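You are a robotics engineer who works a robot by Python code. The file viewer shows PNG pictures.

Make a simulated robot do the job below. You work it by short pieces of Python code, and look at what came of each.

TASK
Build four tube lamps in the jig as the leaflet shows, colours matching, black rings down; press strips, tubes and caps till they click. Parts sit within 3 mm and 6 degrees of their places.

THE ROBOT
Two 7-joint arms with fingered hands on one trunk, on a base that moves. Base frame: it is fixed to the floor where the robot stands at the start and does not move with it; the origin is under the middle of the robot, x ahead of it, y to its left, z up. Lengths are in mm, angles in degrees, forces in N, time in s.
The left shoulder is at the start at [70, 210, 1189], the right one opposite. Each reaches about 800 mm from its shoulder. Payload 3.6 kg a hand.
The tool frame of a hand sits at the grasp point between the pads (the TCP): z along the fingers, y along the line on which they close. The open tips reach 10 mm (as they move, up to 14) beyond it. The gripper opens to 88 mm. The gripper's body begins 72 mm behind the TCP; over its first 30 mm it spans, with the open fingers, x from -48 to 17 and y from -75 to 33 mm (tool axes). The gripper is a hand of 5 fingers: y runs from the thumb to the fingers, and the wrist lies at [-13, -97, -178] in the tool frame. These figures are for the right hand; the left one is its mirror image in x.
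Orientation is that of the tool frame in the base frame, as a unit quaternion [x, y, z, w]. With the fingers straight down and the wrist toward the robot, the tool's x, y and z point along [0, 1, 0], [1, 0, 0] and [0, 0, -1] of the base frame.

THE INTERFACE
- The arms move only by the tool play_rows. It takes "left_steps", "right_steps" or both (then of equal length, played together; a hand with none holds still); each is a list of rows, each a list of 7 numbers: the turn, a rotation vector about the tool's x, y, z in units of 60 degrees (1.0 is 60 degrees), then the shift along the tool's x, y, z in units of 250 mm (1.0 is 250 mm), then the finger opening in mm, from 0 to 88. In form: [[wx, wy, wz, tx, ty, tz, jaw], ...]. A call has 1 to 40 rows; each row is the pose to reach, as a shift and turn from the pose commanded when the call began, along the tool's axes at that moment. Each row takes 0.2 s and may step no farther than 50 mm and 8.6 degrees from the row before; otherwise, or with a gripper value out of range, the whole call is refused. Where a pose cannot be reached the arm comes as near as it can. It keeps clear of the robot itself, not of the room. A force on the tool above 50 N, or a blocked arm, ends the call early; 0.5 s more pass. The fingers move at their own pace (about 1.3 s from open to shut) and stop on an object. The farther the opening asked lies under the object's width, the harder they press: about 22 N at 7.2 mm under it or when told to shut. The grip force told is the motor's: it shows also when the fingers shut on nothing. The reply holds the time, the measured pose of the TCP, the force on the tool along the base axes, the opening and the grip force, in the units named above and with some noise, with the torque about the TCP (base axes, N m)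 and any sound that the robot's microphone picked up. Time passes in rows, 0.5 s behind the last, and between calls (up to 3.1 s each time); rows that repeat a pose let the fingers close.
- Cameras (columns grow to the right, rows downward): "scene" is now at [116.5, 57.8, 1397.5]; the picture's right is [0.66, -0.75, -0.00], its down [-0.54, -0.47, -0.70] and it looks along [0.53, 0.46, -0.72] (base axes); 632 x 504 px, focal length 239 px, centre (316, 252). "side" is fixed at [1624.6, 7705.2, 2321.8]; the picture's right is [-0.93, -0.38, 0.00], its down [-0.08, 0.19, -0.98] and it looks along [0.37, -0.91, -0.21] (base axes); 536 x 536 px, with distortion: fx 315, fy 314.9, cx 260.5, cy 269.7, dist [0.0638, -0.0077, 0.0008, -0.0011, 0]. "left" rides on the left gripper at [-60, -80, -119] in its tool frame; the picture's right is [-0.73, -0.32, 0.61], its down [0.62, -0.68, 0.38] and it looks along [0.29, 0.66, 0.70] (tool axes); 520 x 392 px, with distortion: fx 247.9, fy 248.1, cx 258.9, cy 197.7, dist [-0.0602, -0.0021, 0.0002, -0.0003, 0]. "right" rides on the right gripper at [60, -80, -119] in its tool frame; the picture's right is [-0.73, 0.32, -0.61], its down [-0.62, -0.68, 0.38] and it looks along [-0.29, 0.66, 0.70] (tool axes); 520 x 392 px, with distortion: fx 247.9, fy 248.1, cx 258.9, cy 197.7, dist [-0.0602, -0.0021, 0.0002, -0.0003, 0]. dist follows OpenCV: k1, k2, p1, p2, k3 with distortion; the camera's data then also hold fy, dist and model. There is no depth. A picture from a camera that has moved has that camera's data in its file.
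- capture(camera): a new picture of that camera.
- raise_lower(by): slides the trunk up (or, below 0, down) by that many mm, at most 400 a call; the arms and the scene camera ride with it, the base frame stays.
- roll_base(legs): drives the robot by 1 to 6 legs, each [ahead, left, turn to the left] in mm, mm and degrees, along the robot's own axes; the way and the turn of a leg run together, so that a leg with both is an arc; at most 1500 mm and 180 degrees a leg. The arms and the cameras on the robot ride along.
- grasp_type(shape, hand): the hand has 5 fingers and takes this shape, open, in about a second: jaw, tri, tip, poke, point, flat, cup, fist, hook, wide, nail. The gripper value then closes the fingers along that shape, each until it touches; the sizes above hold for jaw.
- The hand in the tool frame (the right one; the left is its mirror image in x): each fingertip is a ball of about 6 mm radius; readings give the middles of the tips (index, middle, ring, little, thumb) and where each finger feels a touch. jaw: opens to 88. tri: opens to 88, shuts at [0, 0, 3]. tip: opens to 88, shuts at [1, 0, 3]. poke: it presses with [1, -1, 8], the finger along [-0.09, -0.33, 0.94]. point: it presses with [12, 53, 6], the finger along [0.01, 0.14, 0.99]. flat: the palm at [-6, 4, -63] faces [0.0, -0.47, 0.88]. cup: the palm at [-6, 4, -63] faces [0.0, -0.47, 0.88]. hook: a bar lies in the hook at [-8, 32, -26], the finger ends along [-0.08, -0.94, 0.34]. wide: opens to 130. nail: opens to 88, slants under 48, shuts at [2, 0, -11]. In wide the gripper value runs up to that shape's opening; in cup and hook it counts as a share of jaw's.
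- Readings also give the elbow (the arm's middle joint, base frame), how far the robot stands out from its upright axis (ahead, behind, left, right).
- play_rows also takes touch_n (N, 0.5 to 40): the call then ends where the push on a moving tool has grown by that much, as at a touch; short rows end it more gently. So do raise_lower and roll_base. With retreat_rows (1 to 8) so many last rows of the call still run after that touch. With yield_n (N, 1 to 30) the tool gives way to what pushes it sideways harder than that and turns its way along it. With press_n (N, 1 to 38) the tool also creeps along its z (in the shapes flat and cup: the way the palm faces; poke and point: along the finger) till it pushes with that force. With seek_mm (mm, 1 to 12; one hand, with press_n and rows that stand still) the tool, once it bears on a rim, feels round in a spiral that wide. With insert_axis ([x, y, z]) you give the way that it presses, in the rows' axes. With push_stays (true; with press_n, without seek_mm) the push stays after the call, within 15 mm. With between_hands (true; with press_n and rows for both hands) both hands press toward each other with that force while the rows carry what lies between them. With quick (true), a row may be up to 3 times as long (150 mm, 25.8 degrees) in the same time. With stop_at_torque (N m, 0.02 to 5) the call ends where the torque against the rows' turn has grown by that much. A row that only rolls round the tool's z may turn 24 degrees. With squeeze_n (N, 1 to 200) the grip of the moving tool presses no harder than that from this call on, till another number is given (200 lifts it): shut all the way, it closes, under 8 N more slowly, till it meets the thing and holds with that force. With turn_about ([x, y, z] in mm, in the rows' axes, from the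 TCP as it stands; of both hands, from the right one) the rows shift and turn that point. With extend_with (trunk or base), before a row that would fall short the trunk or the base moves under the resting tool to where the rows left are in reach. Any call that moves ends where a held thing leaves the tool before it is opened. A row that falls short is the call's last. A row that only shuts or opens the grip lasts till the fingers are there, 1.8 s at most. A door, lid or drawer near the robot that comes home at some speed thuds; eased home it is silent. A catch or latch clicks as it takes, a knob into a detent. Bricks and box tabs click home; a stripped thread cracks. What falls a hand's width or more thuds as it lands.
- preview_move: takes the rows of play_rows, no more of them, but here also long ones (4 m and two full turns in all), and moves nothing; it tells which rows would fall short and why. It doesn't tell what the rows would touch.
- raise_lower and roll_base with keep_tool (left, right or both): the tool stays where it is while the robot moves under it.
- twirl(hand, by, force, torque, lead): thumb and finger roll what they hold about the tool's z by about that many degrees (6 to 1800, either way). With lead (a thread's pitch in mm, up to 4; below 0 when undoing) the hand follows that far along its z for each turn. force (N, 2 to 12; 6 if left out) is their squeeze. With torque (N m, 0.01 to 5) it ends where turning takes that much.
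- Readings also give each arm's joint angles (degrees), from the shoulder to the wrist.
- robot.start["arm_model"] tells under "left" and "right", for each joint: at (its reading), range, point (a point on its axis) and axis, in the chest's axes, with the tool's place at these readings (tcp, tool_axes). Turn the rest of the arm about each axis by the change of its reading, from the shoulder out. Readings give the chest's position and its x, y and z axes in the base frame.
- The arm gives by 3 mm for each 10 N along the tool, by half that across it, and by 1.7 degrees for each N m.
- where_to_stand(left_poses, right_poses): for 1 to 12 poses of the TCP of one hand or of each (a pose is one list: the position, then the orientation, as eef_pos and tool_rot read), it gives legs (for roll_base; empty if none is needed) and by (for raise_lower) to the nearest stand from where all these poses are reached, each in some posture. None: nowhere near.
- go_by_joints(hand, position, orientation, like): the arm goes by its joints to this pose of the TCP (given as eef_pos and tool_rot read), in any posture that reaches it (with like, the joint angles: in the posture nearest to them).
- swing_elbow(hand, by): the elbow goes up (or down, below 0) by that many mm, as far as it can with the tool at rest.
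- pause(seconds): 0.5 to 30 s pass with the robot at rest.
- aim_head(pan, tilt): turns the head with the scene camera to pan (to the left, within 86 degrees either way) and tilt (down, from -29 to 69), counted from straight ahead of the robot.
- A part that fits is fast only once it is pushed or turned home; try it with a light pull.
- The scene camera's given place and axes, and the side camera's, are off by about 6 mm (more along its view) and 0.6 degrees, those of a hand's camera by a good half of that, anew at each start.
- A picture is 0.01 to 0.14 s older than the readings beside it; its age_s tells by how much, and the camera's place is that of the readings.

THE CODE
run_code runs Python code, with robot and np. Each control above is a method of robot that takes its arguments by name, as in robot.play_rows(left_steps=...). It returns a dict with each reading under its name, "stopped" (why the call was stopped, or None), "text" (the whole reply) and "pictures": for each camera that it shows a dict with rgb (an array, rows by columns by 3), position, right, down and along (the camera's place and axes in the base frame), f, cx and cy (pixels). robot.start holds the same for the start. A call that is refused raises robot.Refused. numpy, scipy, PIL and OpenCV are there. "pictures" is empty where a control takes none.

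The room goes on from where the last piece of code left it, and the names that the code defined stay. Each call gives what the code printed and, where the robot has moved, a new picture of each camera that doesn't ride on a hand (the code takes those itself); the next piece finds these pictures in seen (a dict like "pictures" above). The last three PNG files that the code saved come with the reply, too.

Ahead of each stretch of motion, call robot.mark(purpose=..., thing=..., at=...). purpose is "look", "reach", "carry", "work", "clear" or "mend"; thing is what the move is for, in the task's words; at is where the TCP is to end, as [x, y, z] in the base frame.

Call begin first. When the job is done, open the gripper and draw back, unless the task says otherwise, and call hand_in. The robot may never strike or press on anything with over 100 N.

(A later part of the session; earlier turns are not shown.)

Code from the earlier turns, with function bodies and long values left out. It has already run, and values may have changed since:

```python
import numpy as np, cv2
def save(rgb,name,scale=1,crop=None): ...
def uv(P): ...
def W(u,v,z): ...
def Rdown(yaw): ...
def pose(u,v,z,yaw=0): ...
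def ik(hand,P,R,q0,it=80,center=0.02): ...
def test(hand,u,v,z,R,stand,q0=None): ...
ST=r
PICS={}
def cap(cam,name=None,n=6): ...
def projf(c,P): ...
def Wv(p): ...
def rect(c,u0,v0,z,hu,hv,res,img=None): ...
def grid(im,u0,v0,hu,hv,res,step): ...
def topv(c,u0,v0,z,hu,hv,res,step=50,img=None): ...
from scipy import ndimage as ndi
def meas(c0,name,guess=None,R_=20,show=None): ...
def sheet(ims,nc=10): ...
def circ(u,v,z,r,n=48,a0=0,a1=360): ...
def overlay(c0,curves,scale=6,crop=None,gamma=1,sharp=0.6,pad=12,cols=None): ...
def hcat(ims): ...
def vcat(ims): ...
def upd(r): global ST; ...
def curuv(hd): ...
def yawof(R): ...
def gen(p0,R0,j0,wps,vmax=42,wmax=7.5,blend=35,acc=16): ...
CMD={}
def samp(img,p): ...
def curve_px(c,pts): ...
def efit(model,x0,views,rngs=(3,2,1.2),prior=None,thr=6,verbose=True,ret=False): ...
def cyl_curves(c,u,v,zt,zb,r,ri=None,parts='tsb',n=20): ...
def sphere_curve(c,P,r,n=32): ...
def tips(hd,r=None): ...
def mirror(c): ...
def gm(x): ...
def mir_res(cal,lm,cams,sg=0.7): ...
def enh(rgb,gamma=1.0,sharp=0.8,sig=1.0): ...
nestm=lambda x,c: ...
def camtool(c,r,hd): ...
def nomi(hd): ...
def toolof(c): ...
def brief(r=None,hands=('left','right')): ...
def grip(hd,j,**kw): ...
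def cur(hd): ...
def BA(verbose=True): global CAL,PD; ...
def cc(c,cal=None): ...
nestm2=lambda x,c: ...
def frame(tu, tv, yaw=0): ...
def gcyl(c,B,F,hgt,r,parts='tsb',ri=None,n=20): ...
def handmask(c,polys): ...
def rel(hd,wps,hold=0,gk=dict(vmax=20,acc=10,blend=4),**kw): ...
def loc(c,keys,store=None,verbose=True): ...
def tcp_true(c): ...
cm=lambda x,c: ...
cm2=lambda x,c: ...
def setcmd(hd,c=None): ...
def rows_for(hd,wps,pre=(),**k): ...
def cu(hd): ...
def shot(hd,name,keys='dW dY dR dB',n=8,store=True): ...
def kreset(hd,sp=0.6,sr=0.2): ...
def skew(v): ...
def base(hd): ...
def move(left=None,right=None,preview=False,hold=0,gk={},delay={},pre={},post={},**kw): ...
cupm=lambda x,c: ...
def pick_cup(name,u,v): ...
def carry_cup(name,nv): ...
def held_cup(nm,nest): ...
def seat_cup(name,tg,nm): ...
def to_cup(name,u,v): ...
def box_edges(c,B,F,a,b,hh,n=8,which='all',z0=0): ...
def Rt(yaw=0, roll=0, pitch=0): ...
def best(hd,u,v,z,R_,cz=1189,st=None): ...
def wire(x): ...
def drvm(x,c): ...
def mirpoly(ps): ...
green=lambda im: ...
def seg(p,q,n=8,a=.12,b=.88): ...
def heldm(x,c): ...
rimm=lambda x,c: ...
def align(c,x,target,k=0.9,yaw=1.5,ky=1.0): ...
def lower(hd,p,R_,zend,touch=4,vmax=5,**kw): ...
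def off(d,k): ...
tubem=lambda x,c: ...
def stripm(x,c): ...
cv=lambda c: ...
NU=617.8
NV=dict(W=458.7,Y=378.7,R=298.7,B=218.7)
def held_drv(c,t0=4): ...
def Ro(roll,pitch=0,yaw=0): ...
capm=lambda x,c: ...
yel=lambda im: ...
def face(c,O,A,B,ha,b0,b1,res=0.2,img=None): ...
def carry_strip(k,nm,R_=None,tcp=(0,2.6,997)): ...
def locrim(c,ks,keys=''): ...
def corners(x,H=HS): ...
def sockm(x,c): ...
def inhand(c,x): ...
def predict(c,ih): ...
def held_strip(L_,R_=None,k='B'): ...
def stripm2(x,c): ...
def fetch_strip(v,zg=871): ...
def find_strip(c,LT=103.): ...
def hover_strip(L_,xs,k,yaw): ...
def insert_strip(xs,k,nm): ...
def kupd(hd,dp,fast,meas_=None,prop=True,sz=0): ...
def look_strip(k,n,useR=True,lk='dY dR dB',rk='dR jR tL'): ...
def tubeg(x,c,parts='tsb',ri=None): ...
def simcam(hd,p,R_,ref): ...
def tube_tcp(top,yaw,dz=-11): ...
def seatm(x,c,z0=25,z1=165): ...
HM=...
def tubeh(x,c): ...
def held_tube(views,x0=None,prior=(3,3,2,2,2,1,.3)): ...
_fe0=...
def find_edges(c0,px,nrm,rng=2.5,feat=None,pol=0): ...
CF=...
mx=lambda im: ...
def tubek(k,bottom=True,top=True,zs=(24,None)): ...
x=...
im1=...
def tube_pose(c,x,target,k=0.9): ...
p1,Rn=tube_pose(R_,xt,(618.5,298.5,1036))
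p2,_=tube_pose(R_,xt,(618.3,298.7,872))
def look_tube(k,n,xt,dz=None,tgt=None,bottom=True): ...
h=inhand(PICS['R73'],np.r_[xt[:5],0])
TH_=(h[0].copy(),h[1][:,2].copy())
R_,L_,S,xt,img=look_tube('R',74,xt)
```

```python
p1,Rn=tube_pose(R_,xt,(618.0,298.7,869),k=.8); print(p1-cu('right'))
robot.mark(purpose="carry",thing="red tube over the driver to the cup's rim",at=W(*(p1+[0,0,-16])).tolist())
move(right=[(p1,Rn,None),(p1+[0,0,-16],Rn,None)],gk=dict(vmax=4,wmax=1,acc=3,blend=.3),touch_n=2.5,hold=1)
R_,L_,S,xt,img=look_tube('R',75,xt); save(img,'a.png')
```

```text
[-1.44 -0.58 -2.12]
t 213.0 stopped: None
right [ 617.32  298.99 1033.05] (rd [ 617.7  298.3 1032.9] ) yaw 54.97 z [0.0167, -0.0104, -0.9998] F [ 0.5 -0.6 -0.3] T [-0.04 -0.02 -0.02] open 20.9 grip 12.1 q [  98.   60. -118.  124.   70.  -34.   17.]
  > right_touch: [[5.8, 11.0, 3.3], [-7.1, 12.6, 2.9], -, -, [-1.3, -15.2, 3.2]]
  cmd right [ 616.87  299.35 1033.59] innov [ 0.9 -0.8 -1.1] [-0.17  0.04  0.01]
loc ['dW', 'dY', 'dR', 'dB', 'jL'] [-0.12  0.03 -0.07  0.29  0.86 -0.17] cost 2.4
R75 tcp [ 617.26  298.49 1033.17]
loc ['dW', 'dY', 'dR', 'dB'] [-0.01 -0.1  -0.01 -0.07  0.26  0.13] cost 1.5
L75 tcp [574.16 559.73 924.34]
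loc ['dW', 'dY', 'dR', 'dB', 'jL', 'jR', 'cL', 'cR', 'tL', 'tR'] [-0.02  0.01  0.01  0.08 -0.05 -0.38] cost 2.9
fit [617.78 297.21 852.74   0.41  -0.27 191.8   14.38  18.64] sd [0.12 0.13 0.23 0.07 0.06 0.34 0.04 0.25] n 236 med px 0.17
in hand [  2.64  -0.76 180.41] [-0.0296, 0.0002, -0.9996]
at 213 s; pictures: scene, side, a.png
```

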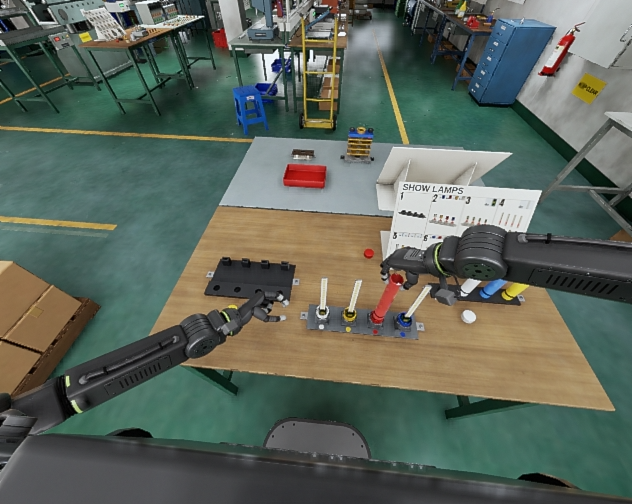

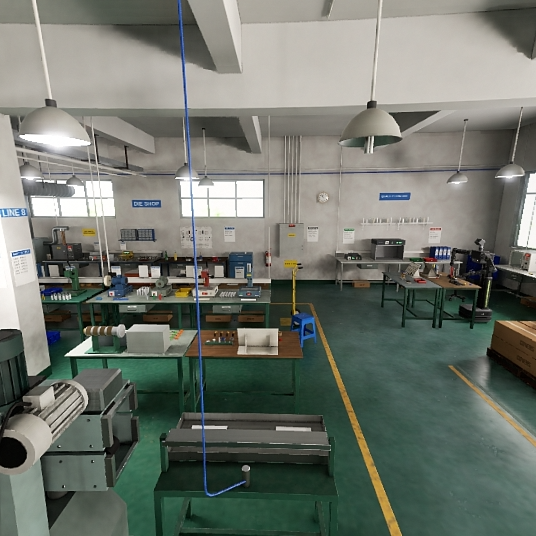

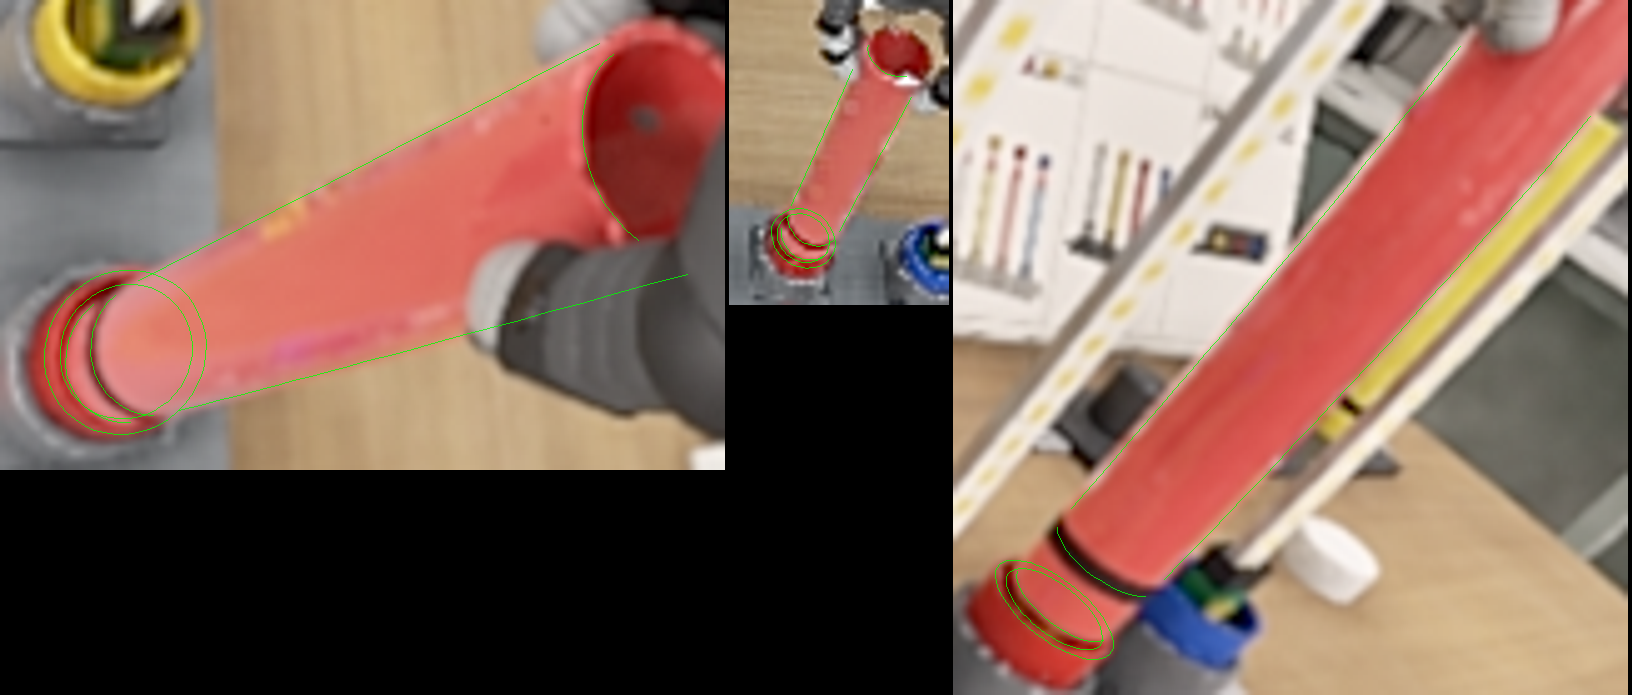

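```python
def insert_tube(xt,k,nm,tgt=None,gain=.9):
    pr=cu('right'); Rr=CMD['right'][1]; d=gain*(np.array(tgt or (NU+.1,NV[k]))-xt[:2]); dz=847-xt[2]
    robot.mark(purpose="carry",thing="%s tube into its base cup"%nm,at=W(*(pr+[*d,dz])).tolist())
    r=move(right=[(pr+[*d,-.3],Rr,None),(pr+[*d,dz],Rr,None)],gk=dict(vmax=2,wmax=2,acc=2,blend=.2),touch_n=2.5)
    if r['stopped'] or uv(r['right_wrist_force'])[2]>1.8: return False
    return press_tube(nm)
def press_tube(nm,depth=17,f=20):
    pr=cu('right'); Rr=CMD['right'][1]
    robot.mark(purpose="work",thing="press the %s tube into its base cup"%nm,at=W(*(pr+[0,0,-10])).tolist())
    r=move(right=[(pr+[0,0,-depth],Rr,None)],gk=dict(vmax=2.5,wmax=2,acc=2.5,blend=.5),touch_n=f,squeeze_n=18)
    return 'snap' in r['text']
ok=insert_tube(xt,'R','red'); print(ok)
R_,L_,S,xt2,img=look_tube('R',76,xt,bottom=False); save(img,'a.png')
```

```text
t 214.2 stopped: None
right [ 616.78  299.97 1028.36] (rd [ 617.   299.5 1027.5] ) yaw 54.97 z [0.0165, -0.0101, -0.9998] F [-0.8  0.3 -0.7] T [-0.01 -0.01 -0.01] open 20.9 grip 12.2 q [  97.   60. -118.  124.   68.  -34.   18.]
  > right_touch: [[6.0, 11.2, 3.2], [-6.8, 13.0, 2.3], -, -, [-1.7, -14.7, 2.7]]
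  cmd right [ 616.9   300.43 1028.02] innov [-0.2 -0.7  0.5] [-0.08  0.06  0.  ]
t 216.3 stopped: None
right [ 617.13  302.14 1018.08] (rd [ 617.   301.7 1017.6] ) yaw 55.04 z [0.0221, -0.0071, -0.9997] F [-0.2 -0.3 17.3] T [0.03 0.02 0.02] open 18.7 grip 18.2 q [  96.   59. -119.  122.   66.  -32.   19.]
  > right_touch: [[6.6, 10.5, 3.1], [-7.0, 13.0, 3.0], -, -, [-0.6, -16.0, 2.9]]
  > heard: snap
  cmd right [ 616.95  300.56 1011.12] innov [0.3 1.8 1.5] [ 0.12 -0.28  0.07]
True
loc ['dW', 'dY', 'dR', 'dB', 'jL'] [-0.08  0.04 -0.1   0.11  0.82  0.6 ] cost 3.7
R76 tcp [ 617.91  301.81 1017.95]
loc ['dW', 'dY', 'dR', 'dB'] [ 0.03 -0.18 -0.    0.15  0.01  0.52] cost 3.3
L76 tcp [572.79 560.37 924.4 ]
loc ['dW', 'dY', 'dR', 'dB', 'jL', 'jR', 'cL', 'cR', 'tL', 'tR'] [-0.02  0.01  0.01  0.06 -0.02 -0.33] cost 2.5
fit [617.52 298.46 840.09   0.52   0.36 191.92  14.41  18.69] sd [0.12 0.15 0.49 0.06 0.07 0.52 0.05 0.46] n 211 med px 0.24
in hand [  2.87  -4.   177.83] [-0.029, 0.016, -0.9995]
at 216 s; pictures: scene, side, a.png
```

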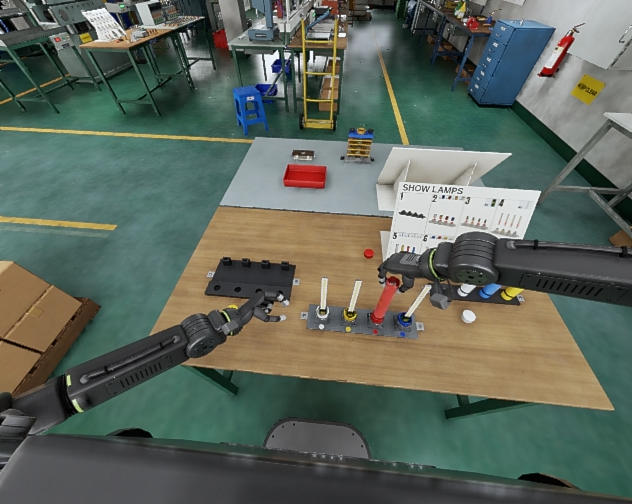

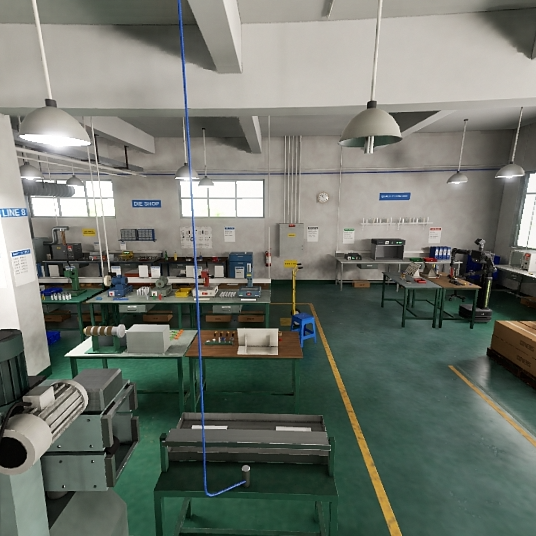

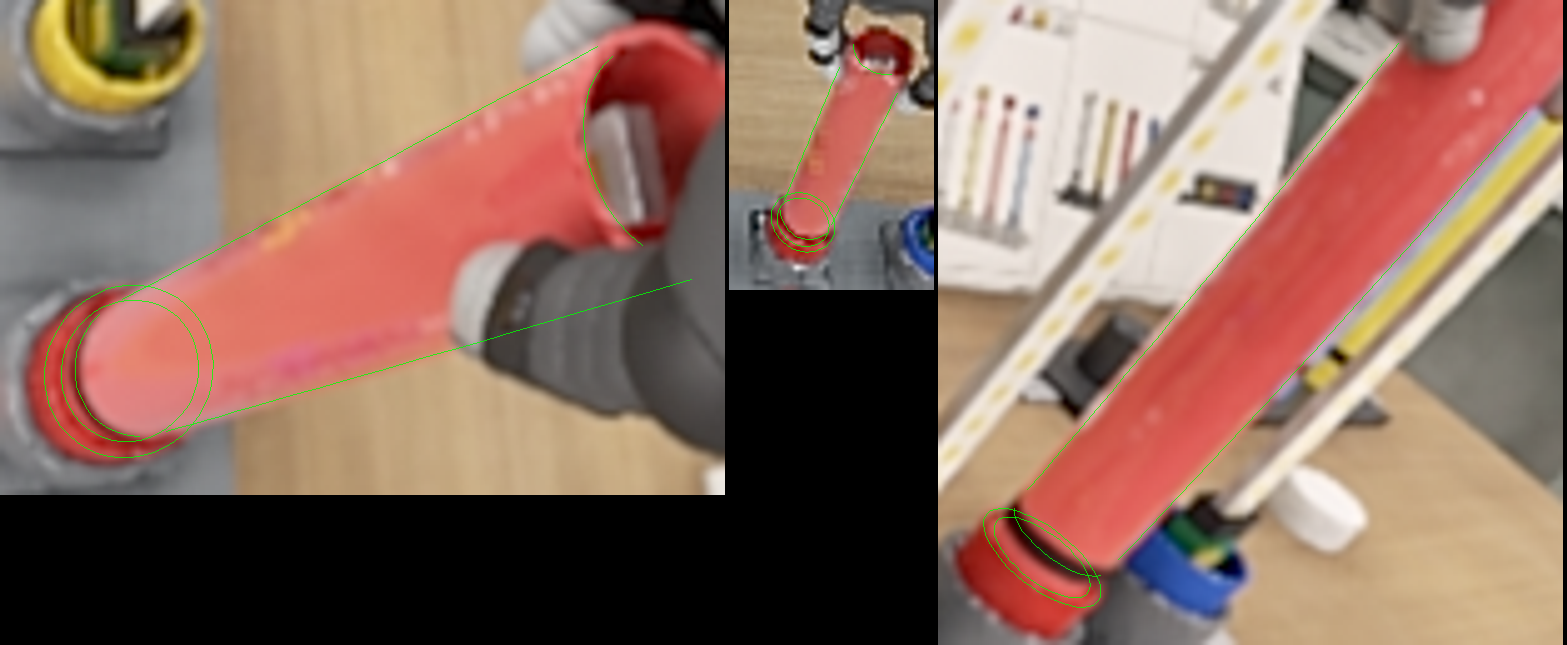

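```python
def fetch_tube(top,yaw,nm):
    pr=cu('right'); Rr=CMD['right'][1]; g=tube_tcp(top,yaw)-[.4,.3,0]; G=Rdown(yaw)
    robot.mark(purpose="reach",thing="%s tube"%nm,at=W(*g).tolist())
    mv=dict(right=[(pr+[0,0,58],Rr,44),((g[0]-15,g[1]+25,1062),G,46),((g[0],g[1],1030),G,44),(g+[0,0,20],G,44)],pre=dict(right=[40]),gk=dict(blend=[22,25,10],acc=13))
    if 'every row is in reach' not in move(**mv,preview=True)['text']: return False
    move(**mv)
    d=g-(0.5*cu('right')+0.5*curuv('right')); print('left to go',d)
    move(right=[(g,G,40)],gk=dict(vmax=15,acc=8),post=dict(right=[0]),squeeze_n=11); print(ST['right_fingertips'])
    return True
def carry_tube(k,nm,yaw):
    pr=cu('right'); Rr=CMD['right'][1]; tgt=tube_tcp((NU+.4,NV[k],1233),yaw); G=Rdown(yaw)
    robot.mark(purpose="carry",thing="%s tube to the %s lamp"%(nm,nm),at=W(*tgt).tolist())
    mid=(690,min(pr[1]+110,150),1226)
    mv=dict(right=[(pr+[0,0,75],Rr,None),((pr[0]-50,pr[1]+15,1150),None,None),(mid,None,None),(tgt,G,None)],gk=dict(blend=[30,40,45],acc=11))
    return mv
ok=fetch_tube((748.4,-65.8,999),20,'blue')
```

```text
15 rows; every row is in reach
right 
t 222.2 stopped: None
right [ 748.26  -67.61 1008.16] (rd [ 748.9  -68.8 1007.4] ) yaw 20.31 z [-0.0032, 0.0021, -1.0] F [-0.1 -0.3  0.7] T [-0.01  0.04  0.01] open 43.9 grip 0.2 q [  85.   67. -108.   59.  128.  -40.  -46.]
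  cmd right [ 747.57  -66.63 1007.99] innov [ 1.1 -1.2  0.2] [0.12 0.18 0.31]
left to go [ -0.76   0.71 -20.08]
t 224.8 stopped: None
right [748.07 -65.74 988.48] (rd [747.5 -65.  987.9] ) yaw 20.25 z [-0.0024, 0.0023, -1.0] F [-1.   0.1  0.1] T [ 0.01 -0.04 -0.01] open 24.0 grip 10.9 q [  85.   66. -112.   57.  134.  -38.  -50.]
  > right_touch: [[6.1, 13.1, 3.2], [-4.9, 13.9, 3.2], -, -, [-0.1, -15.5, 2.1]]
  cmd right [747.76 -65.99 988.27] innov [0.9 0.7 0.5] [0.13 0.14 0.25]
[[6.9, 17.0, 3.1], [-6.4, 16.7, 2.8], [-21.7, -6.1, -51.2], [-29.8, -7.4, -57.7], [-0.6, -19.1, 1.7]]
at 225 s; pictures: scene, side
```

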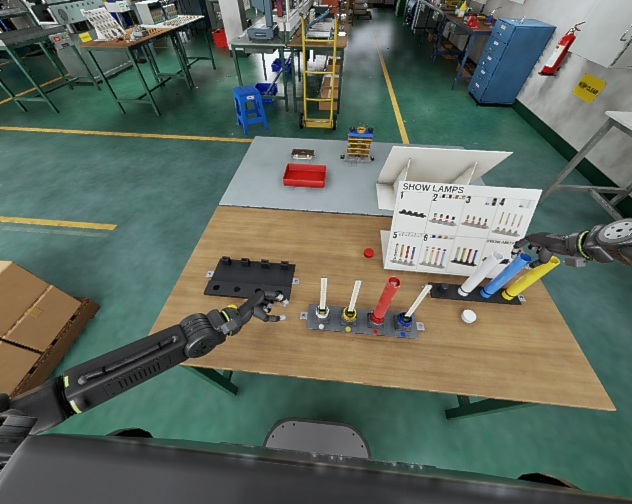

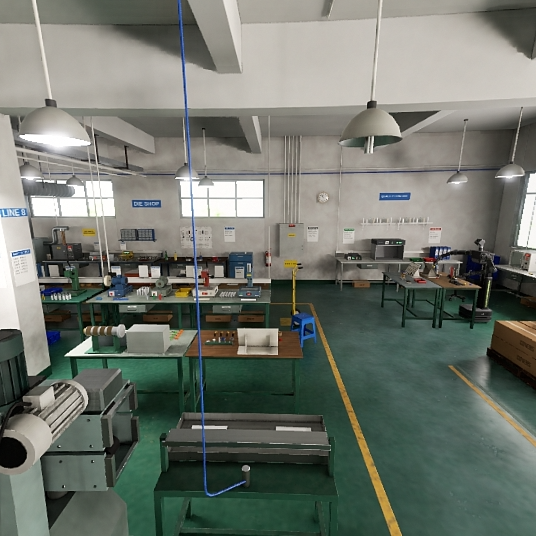

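```python
def carry_tube(k,nm,yaw0,yaw):
    pr=cu('right'); Rr=CMD['right'][1]; tgt=tube_tcp((NU+.8,NV[k]+.6,1232),yaw); G=Rdown(yaw); Ri=lambda f:Rdown(yaw0+f*(yaw-yaw0))
    robot.mark(purpose="carry",thing="%s tube to the %s lamp"%(nm,nm),at=W(*tgt).tolist())
    mid=(678,min(pr[1]+150,150),1228)
    mv=dict(right=[(pr+[0,0,75],Rr,None),((pr[0]-52,pr[1]+20,1160),Ri(.15),None),(mid,Ri(.5),None),(tgt,G,None)],gk=dict(blend=[30,45,45],acc=11))
    if 'every row is in reach' not in move(**mv,preview=True)['text']: return False
    move(**mv,hold=1); return True
ok=carry_tube('B','blue',20,48)
TH_=(np.array([0,0.,181]),np.array([0,0,-1.]))
XT0=np.array([0,0,0,0,0,192,14.4,18.7])
R_,L_,S,xt,img=look_tube('B',77,XT0); save(img,'a.png')
```

```text
15 rows; every row is in reach
right 
t 228.3 stopped: None
right [ 617.11  218.56 1220.77] (rd [ 617.3  218.1 1220. ] ) yaw 47.77 z [0.0039, -0.0056, -1.0] F [-0.6 -0.3 -0.5] T [0.   0.01 0.04] open 23.7 grip 11.0 q [ 121.   75. -106.  122.  104.  -61.    0.]
  > right_touch: [[6.1, 13.6, 3.4], [-4.9, 14.0, 3.6], -, -, [-0.6, -15.0, 2.3]]
  cmd right [ 617.71  218.75 1220.75] innov [-0.9 -0.1 -0.2] [-0.32 -0.23 -0.23]
loc ['dW', 'dY', 'dR', 'dB', 'jR'] [-0.06  0.05 -0.03 -0.06  0.22  0.4 ] cost 1.4
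R77 tcp [ 617.23  218.73 1221.21]
loc ['dW', 'dY', 'dR', 'dB'] [ 0.07 -0.05 -0.01  0.34 -0.35  0.4 ] cost 1.7
L77 tcp [574.15 559.45 923.71]
loc ['dW', 'dY', 'dR', 'dB', 'jL', 'jR', 'cL', 'cR', 'tL', 'tR'] [-0.02  0.01 -0.    0.11 -0.03 -0.32] cost 2.7
fit [ 619.03  215.25 1040.     -0.83    1.16  194.02   14.38   18.77] sd [0.18 0.1  0.41 0.1  0.05 0.59 0.07 0.36] n 180 med px 0.18
in hand [ -2.16  -0.91 181.24] [0.016, 0.0026, -0.9999]
at 228 s; pictures: scene, side, a.png
```

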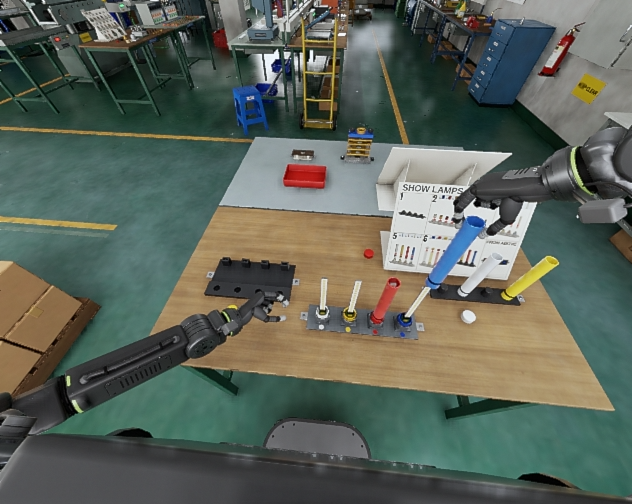

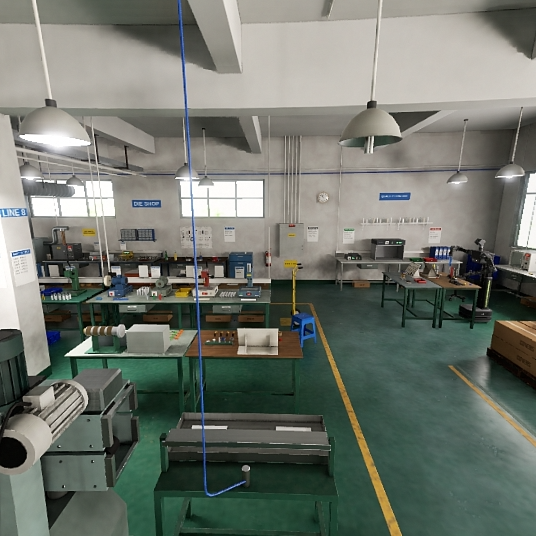

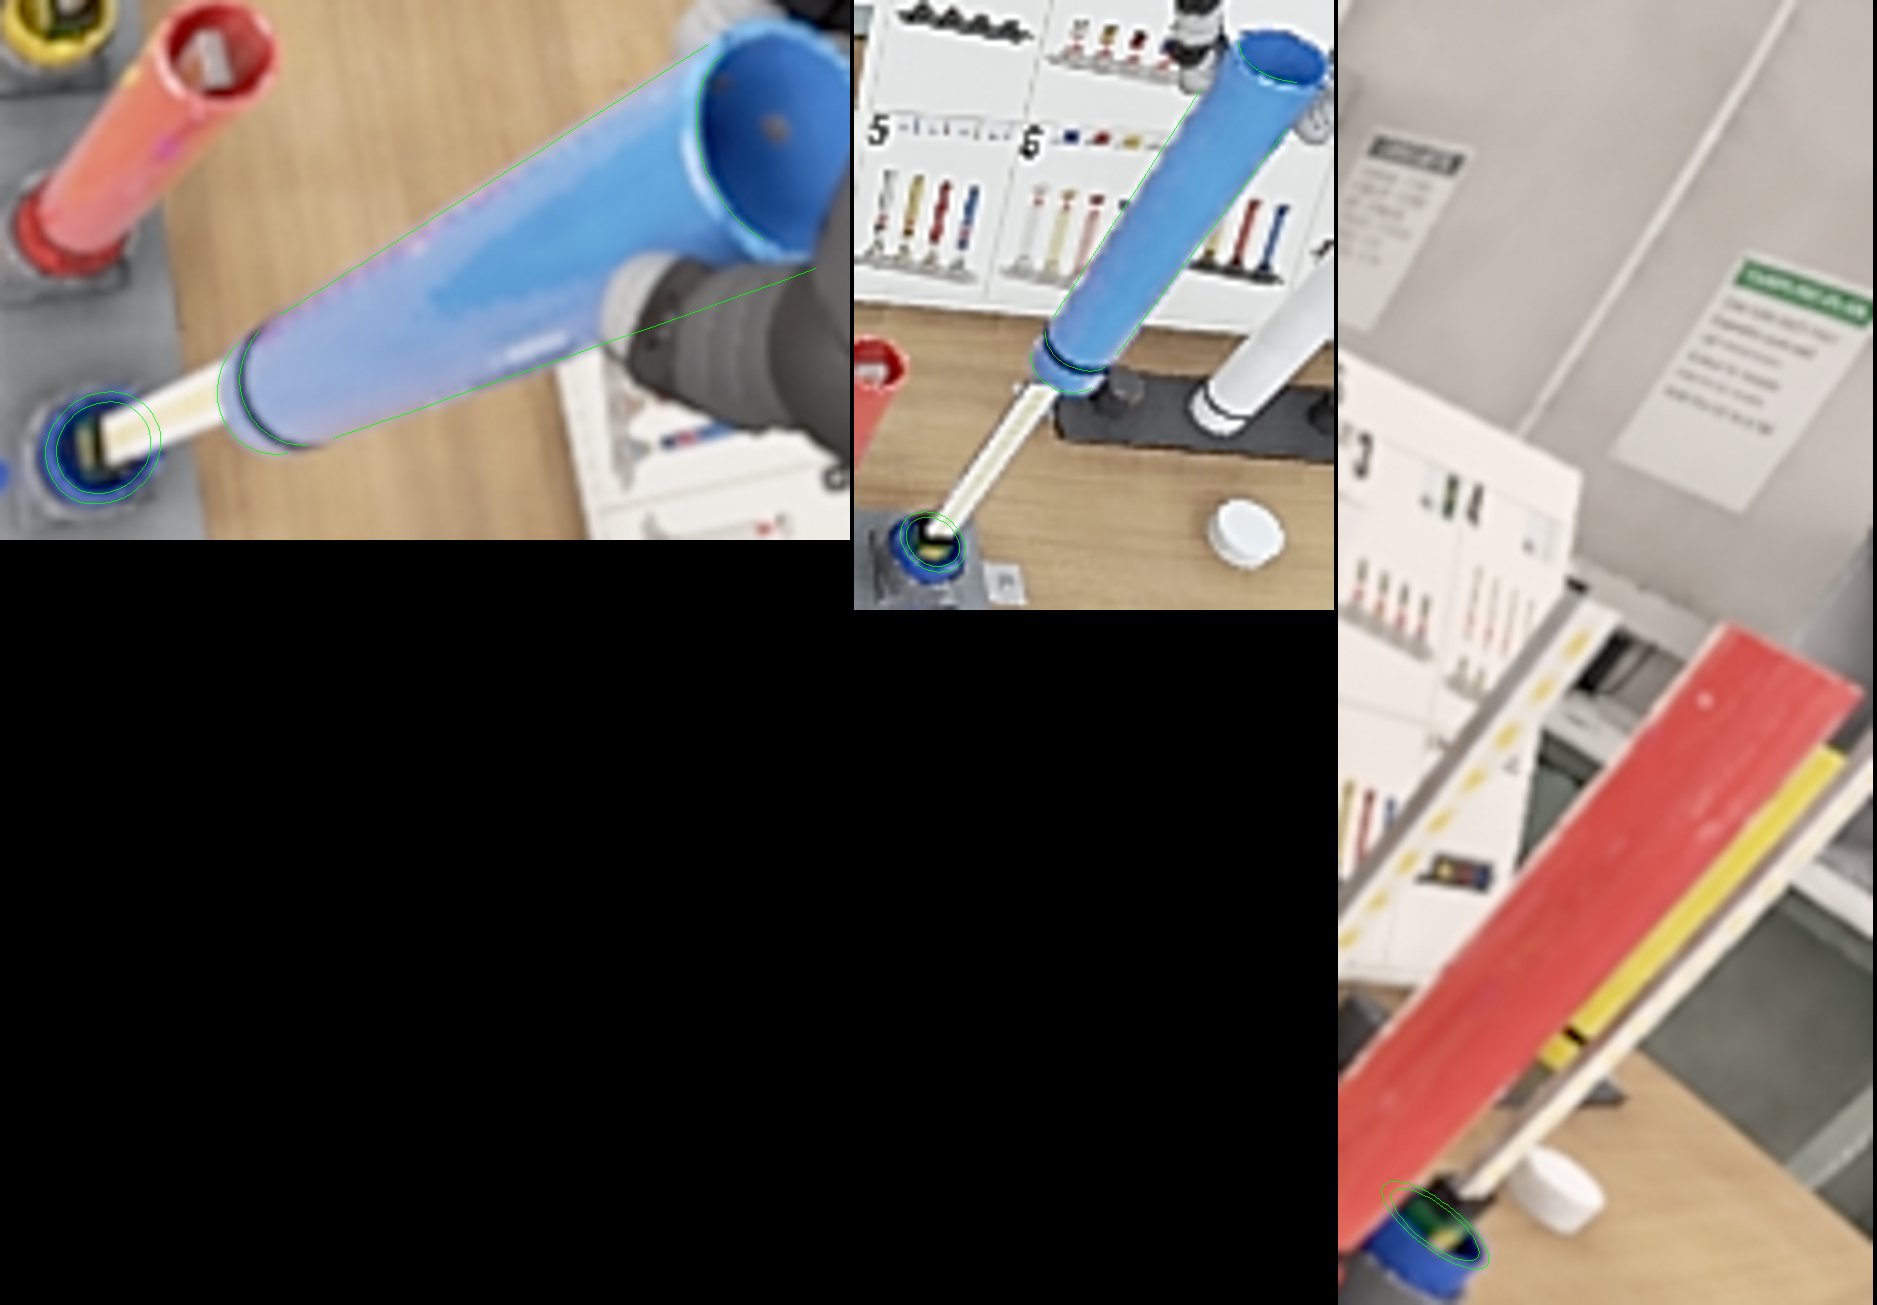

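```python
def over_strip(R_,xt,k,nm):
    p1,Rn=tube_pose(R_,xt,(NU+.4,NV[k],1034),k=.7); p2,_=tube_pose(R_,xt,(NU+.4,NV[k],873),k=.7)
    robot.mark(purpose="carry",thing="%s tube over the strip of the %s lamp"%(nm,nm),at=W(*p2).tolist())
    move(right=[(p1,Rn,None),(p1+[0,0,-14],Rn,None)],gk=dict(vmax=5,wmax=2,acc=5,blend=2),touch_n=3)
    if ST['stopped']: return False
    move(right=[(p2,Rn,None)],gk=dict(vmax=28,acc=9),hold=1); return True
ok=over_strip(R_,xt,'B','blue')
R_,L_,S,xt,img=look_tube('B',78,xt); save(img,'a.png')
```

```text
t 230.0 stopped: None
right [ 617.88  220.02 1201.06] (rd [ 617.5  220.1 1200.6] ) yaw 47.88 z [0.0022, 0.0052, -1.0] F [-0.3  0.9 -1.1] T [-0.04 -0.01  0.06] open 22.0 grip 10.8 q [ 118.   75. -107.  123.  102.  -58.    0.]
  > right_touch: [[4.9, 12.9, 3.6], [-4.6, 12.7, 4.8], -, -, [0.0, -15.2, 1.8]]
  cmd right [ 618.03  219.87 1201.07] innov [-0.6  0.4 -0.2] [-0.08 -0.45  0.1 ]
t 232.0 stopped: None
right [ 620.01  219.39 1053.96] (rd [ 619.1  219.9 1053.1] ) yaw 47.83 z [-0.0077, 0.0047, -1.0] F [-0.5  0.5 -0.2] T [ 0.01 -0.    0.  ] open 22.0 grip 11.1 q [ 102.   74. -118.  123.   82.  -38.    3.]
  > right_touch: [[5.5, 13.0, 3.2], [-5.1, 14.6, 3.8], -, -, [-1.3, -15.5, 1.8]]
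  cmd right [ 618.65  219.56 1054.21] innov [ 1.6 -0.2 -0.3] [-0.11  0.11  0.05]
loc ['dW', 'dY', 'dR', 'dB', 'jR', 'jL'] [-0.03 -0.11  0.02 -1.56 -0.35  0.54] cost 10.8
R78 tcp [ 619.83  219.76 1053.44]
loc ['dW', 'dY', 'dR', 'dB'] [ 0.07 -0.07 -0.02  0.29 -0.31  0.38] cost 2.0
L78 tcp [574.14 559.31 923.66]
loc ['dW', 'dY', 'dR', 'dB', 'jL', 'jR', 'cL', 'cR', 'tR'] [-0.01  0.01 -0.    0.12 -0.05 -0.33] cost 1.9
fit [612.93 217.91 872.73   2.09   0.47 193.49  14.5   18.7 ] sd [0.14 0.13 0.19 0.12 0.07 0.48 0.06 0.23] n 237 med px 0.19
in hand [  2.2   -5.48 180.75] [-0.0122, 0.0277, -0.9995]
at 232 s; pictures: scene, side, a.png
```

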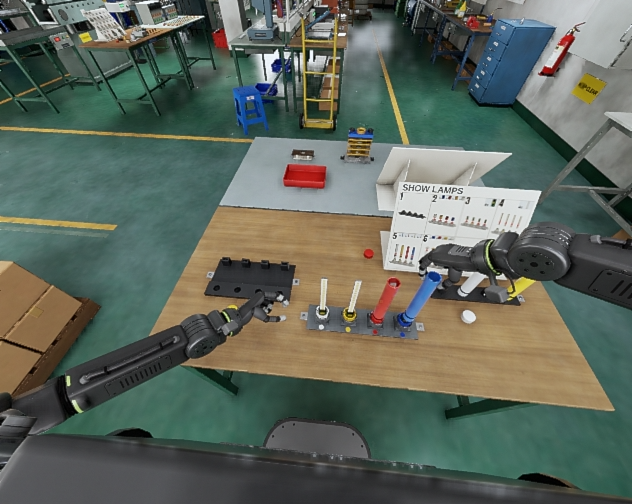

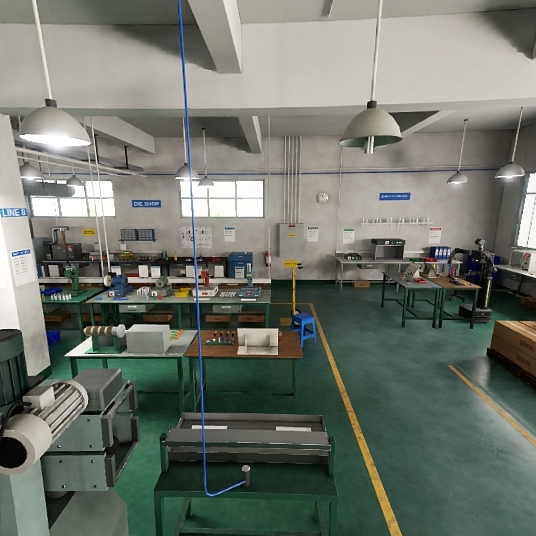

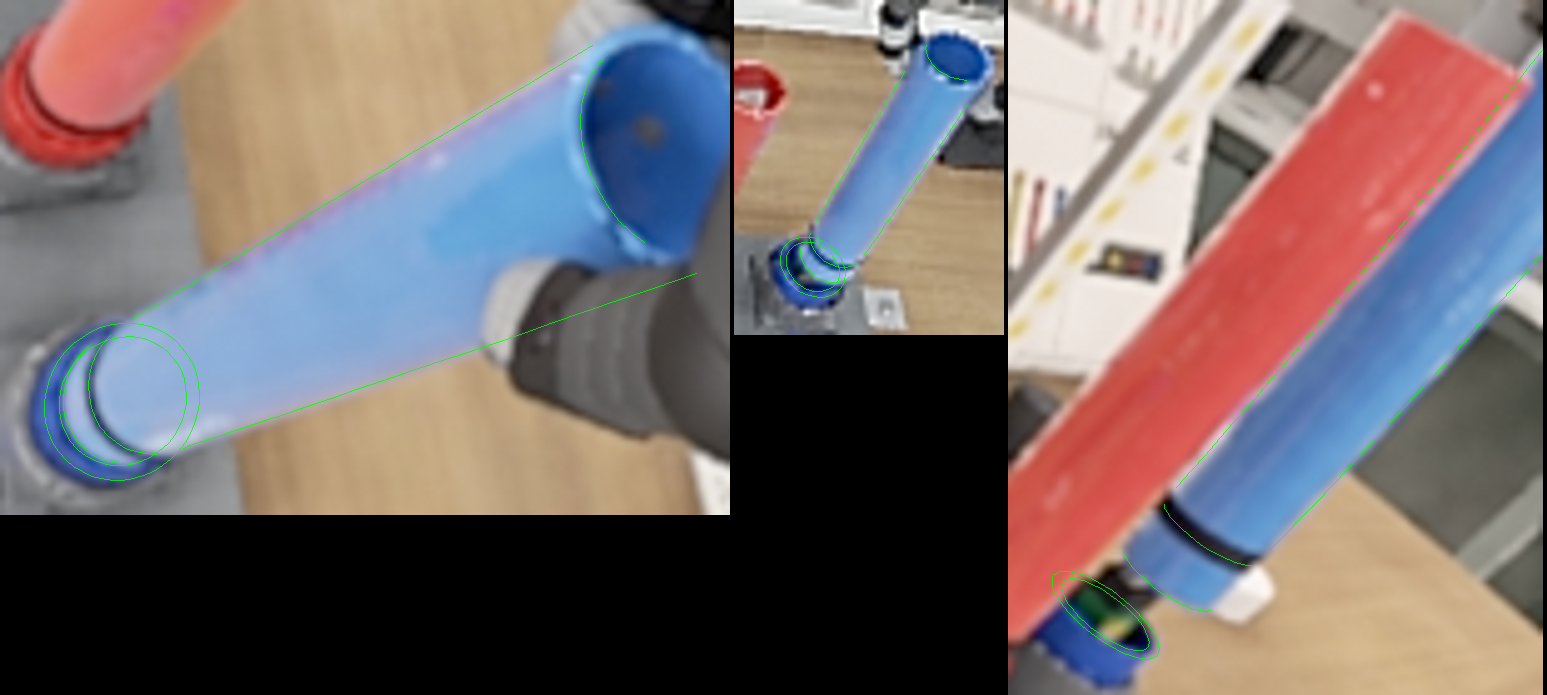

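```python
def to_rim(R_,xt,k,nm):
    p1,Rn=tube_pose(R_,xt,(NU+.3,NV[k],869.5),k=.85); print(p1-cu('right'))
    robot.mark(purpose="carry",thing="%s tube over the driver to the cup's rim"%nm,at=W(*(p1+[0,0,-16.5])).tolist())
    move(right=[(p1,Rn,None),(p1+[0,0,-16.5],Rn,None)],gk=dict(vmax=4,wmax=1,acc=3,blend=.3),touch_n=2.5,hold=1)
    return not ST['stopped']
ok=to_rim(R_,xt,'B','blue')
R_,L_,S,xt,img=look_tube('B',79,xt); save(img,'a.png')
```

```text
[ 0.28 -0.35 -3.86]
t 233.9 stopped: None
right [ 618.34  220.49 1033.56] (rd [ 618.1  220.  1033.9] ) yaw 47.82 z [0.0166, 0.0156, -0.9997] F [ 0.3 -1.4 -0.2] T [-0.01 -0.01 -0.02] open 22.4 grip 11.0 q [  98.   74. -118.  122.   78.  -33.    4.]
  > right_touch: [[6.2, 12.8, 3.1], [-6.5, 12.9, 3.1], -, -, [1.5, -15.4, 2.4]]
  cmd right [ 618.55  219.89 1033.72] innov [-0.6  1.3 -0.3] [ 0.26  0.32 -0.01]
loc ['dW', 'dY', 'dR', 'dB', 'jR', 'jL'] [-0.1   0.04 -0.07  0.28  0.5   0.08] cost 8.3
R79 tcp [ 618.95  220.22 1033.15]
loc ['dW', 'dY', 'dR', 'dB'] [ 0.06 -0.05 -0.02  0.24 -0.3   0.28] cost 1.5
L79 tcp [574.2  559.42 923.71]
loc ['dW', 'dY', 'dR', 'dB', 'jL', 'jR', 'cL', 'cR', 'tR'] [-0.01  0.01 -0.01  0.09 -0.04 -0.31] cost 2.1
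fit [617.92 221.55 853.08   0.03  -0.47 193.11  14.47  18.48] sd [0.15 0.14 0.43 0.1  0.06 0.59 0.06 0.42] n 193 med px 0.20
in hand [  2.7   -3.66 180.02] [-0.0116, 0.0162, -0.9998]
at 234 s; pictures: scene, side, a.png
```

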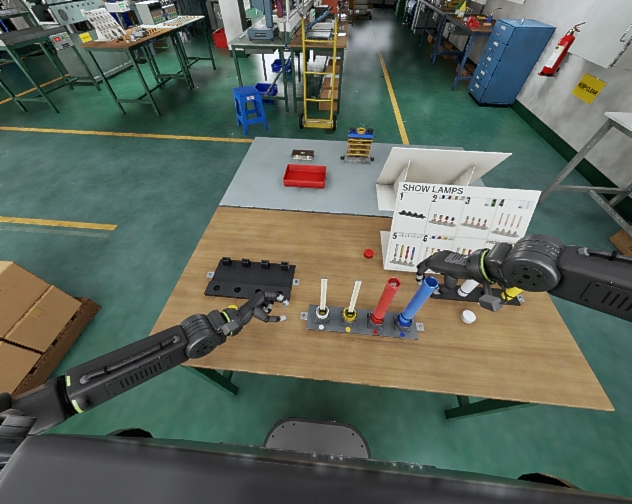

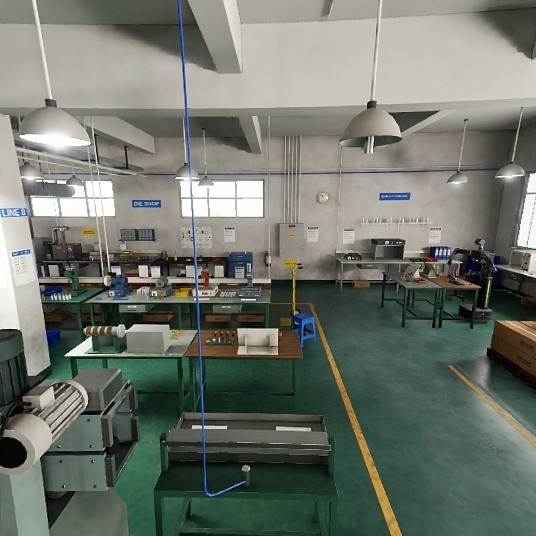

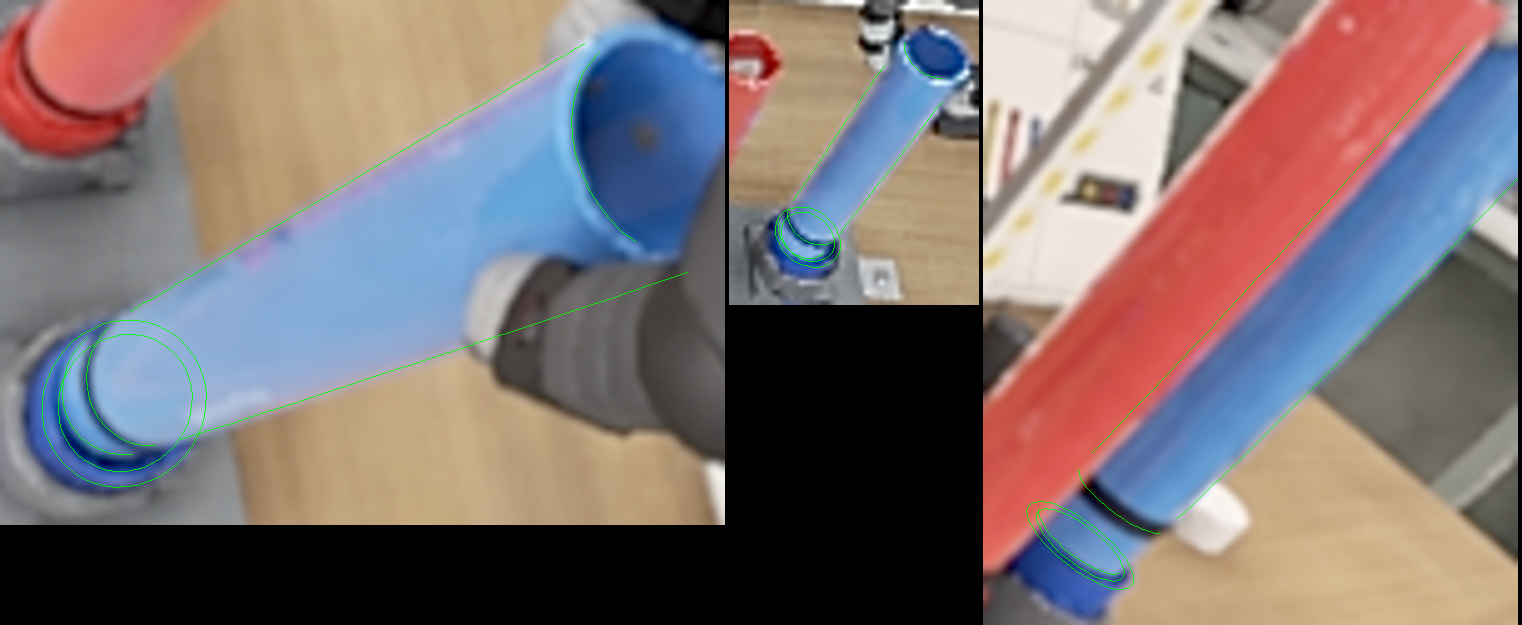

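```python
ok=insert_tube(xt,'B','blue',gain=.95); print(ok)
R_,L_,S,xt2,img=look_tube('B',80,xt,bottom=not ok); save(img,'a.png')
```

```text
t 235.3 stopped: None
right [ 619.31  217.07 1027.03] (rd [ 619.7  217.2 1027.2] ) yaw 47.89 z [0.0172, 0.017, -0.9997] F [-0.1 -0.1  0.1] T [-0.   -0.01 -0.02] open 22.5 grip 11.4 q [  97.   74. -119.  122.   78.  -32.    3.]
  > right_touch: [[6.2, 13.0, 3.0], [-6.1, 12.6, 2.9], -, -, [0.0, -14.9, 1.4]]
  cmd right [ 618.77  217.18 1027.45] innov [ 0.8 -0.1 -0.6] [0.23 0.17 0.07]
t 237.4 stopped: None
right [ 619.6   219.07 1017.5 ] (rd [ 619.6  219.1 1017.6] ) yaw 47.91 z [0.0218, 0.0153, -0.9996] F [-0.7 -0.1 15. ] T [ 0.01  0.01 -0.01] open 21.1 grip 17.8 q [  96.   73. -119.  121.   76.  -31.    4.]
  > right_touch: [[5.8, 12.1, 2.6], [-6.6, 13.2, 3.7], -, -, [-1.5, -14.7, 1.8]]
  > heard: snap
  cmd right [ 618.85  217.32 1010.59] innov [1.  1.9 2.3] [ 0.08 -0.12  0.06]
True
loc ['dW', 'dY', 'dR', 'dB', 'jR', 'jL'] [-0.04  0.07 -0.06  0.16 -0.09  0.76] cost 9.5
R80 tcp [ 620.41  219.17 1017.13]
loc ['dW', 'dY', 'dR', 'dB'] [-0.03 -0.1   0.    0.03  0.33  0.2 ] cost 1.2
L80 tcp [572.87 560.52 925.04]
loc ['dW', 'dY', 'dR', 'dB', 'jL', 'jR', 'cL', 'cR', 'tR'] [-0.02 -0.   -0.03  0.11  0.01 -0.31] cost 2.9
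fit [617.91 219.19 837.22   0.53  -0.24 192.96  14.49  21.7 ] sd [0.16 0.16 0.76 0.11 0.08 0.76 0.07 0.8 ] n 179 med px 0.22
in hand [  3.    -6.36 179.79] [-0.0159, 0.0292, -0.9994]
at 237 s; pictures: scene, side, a.png
```

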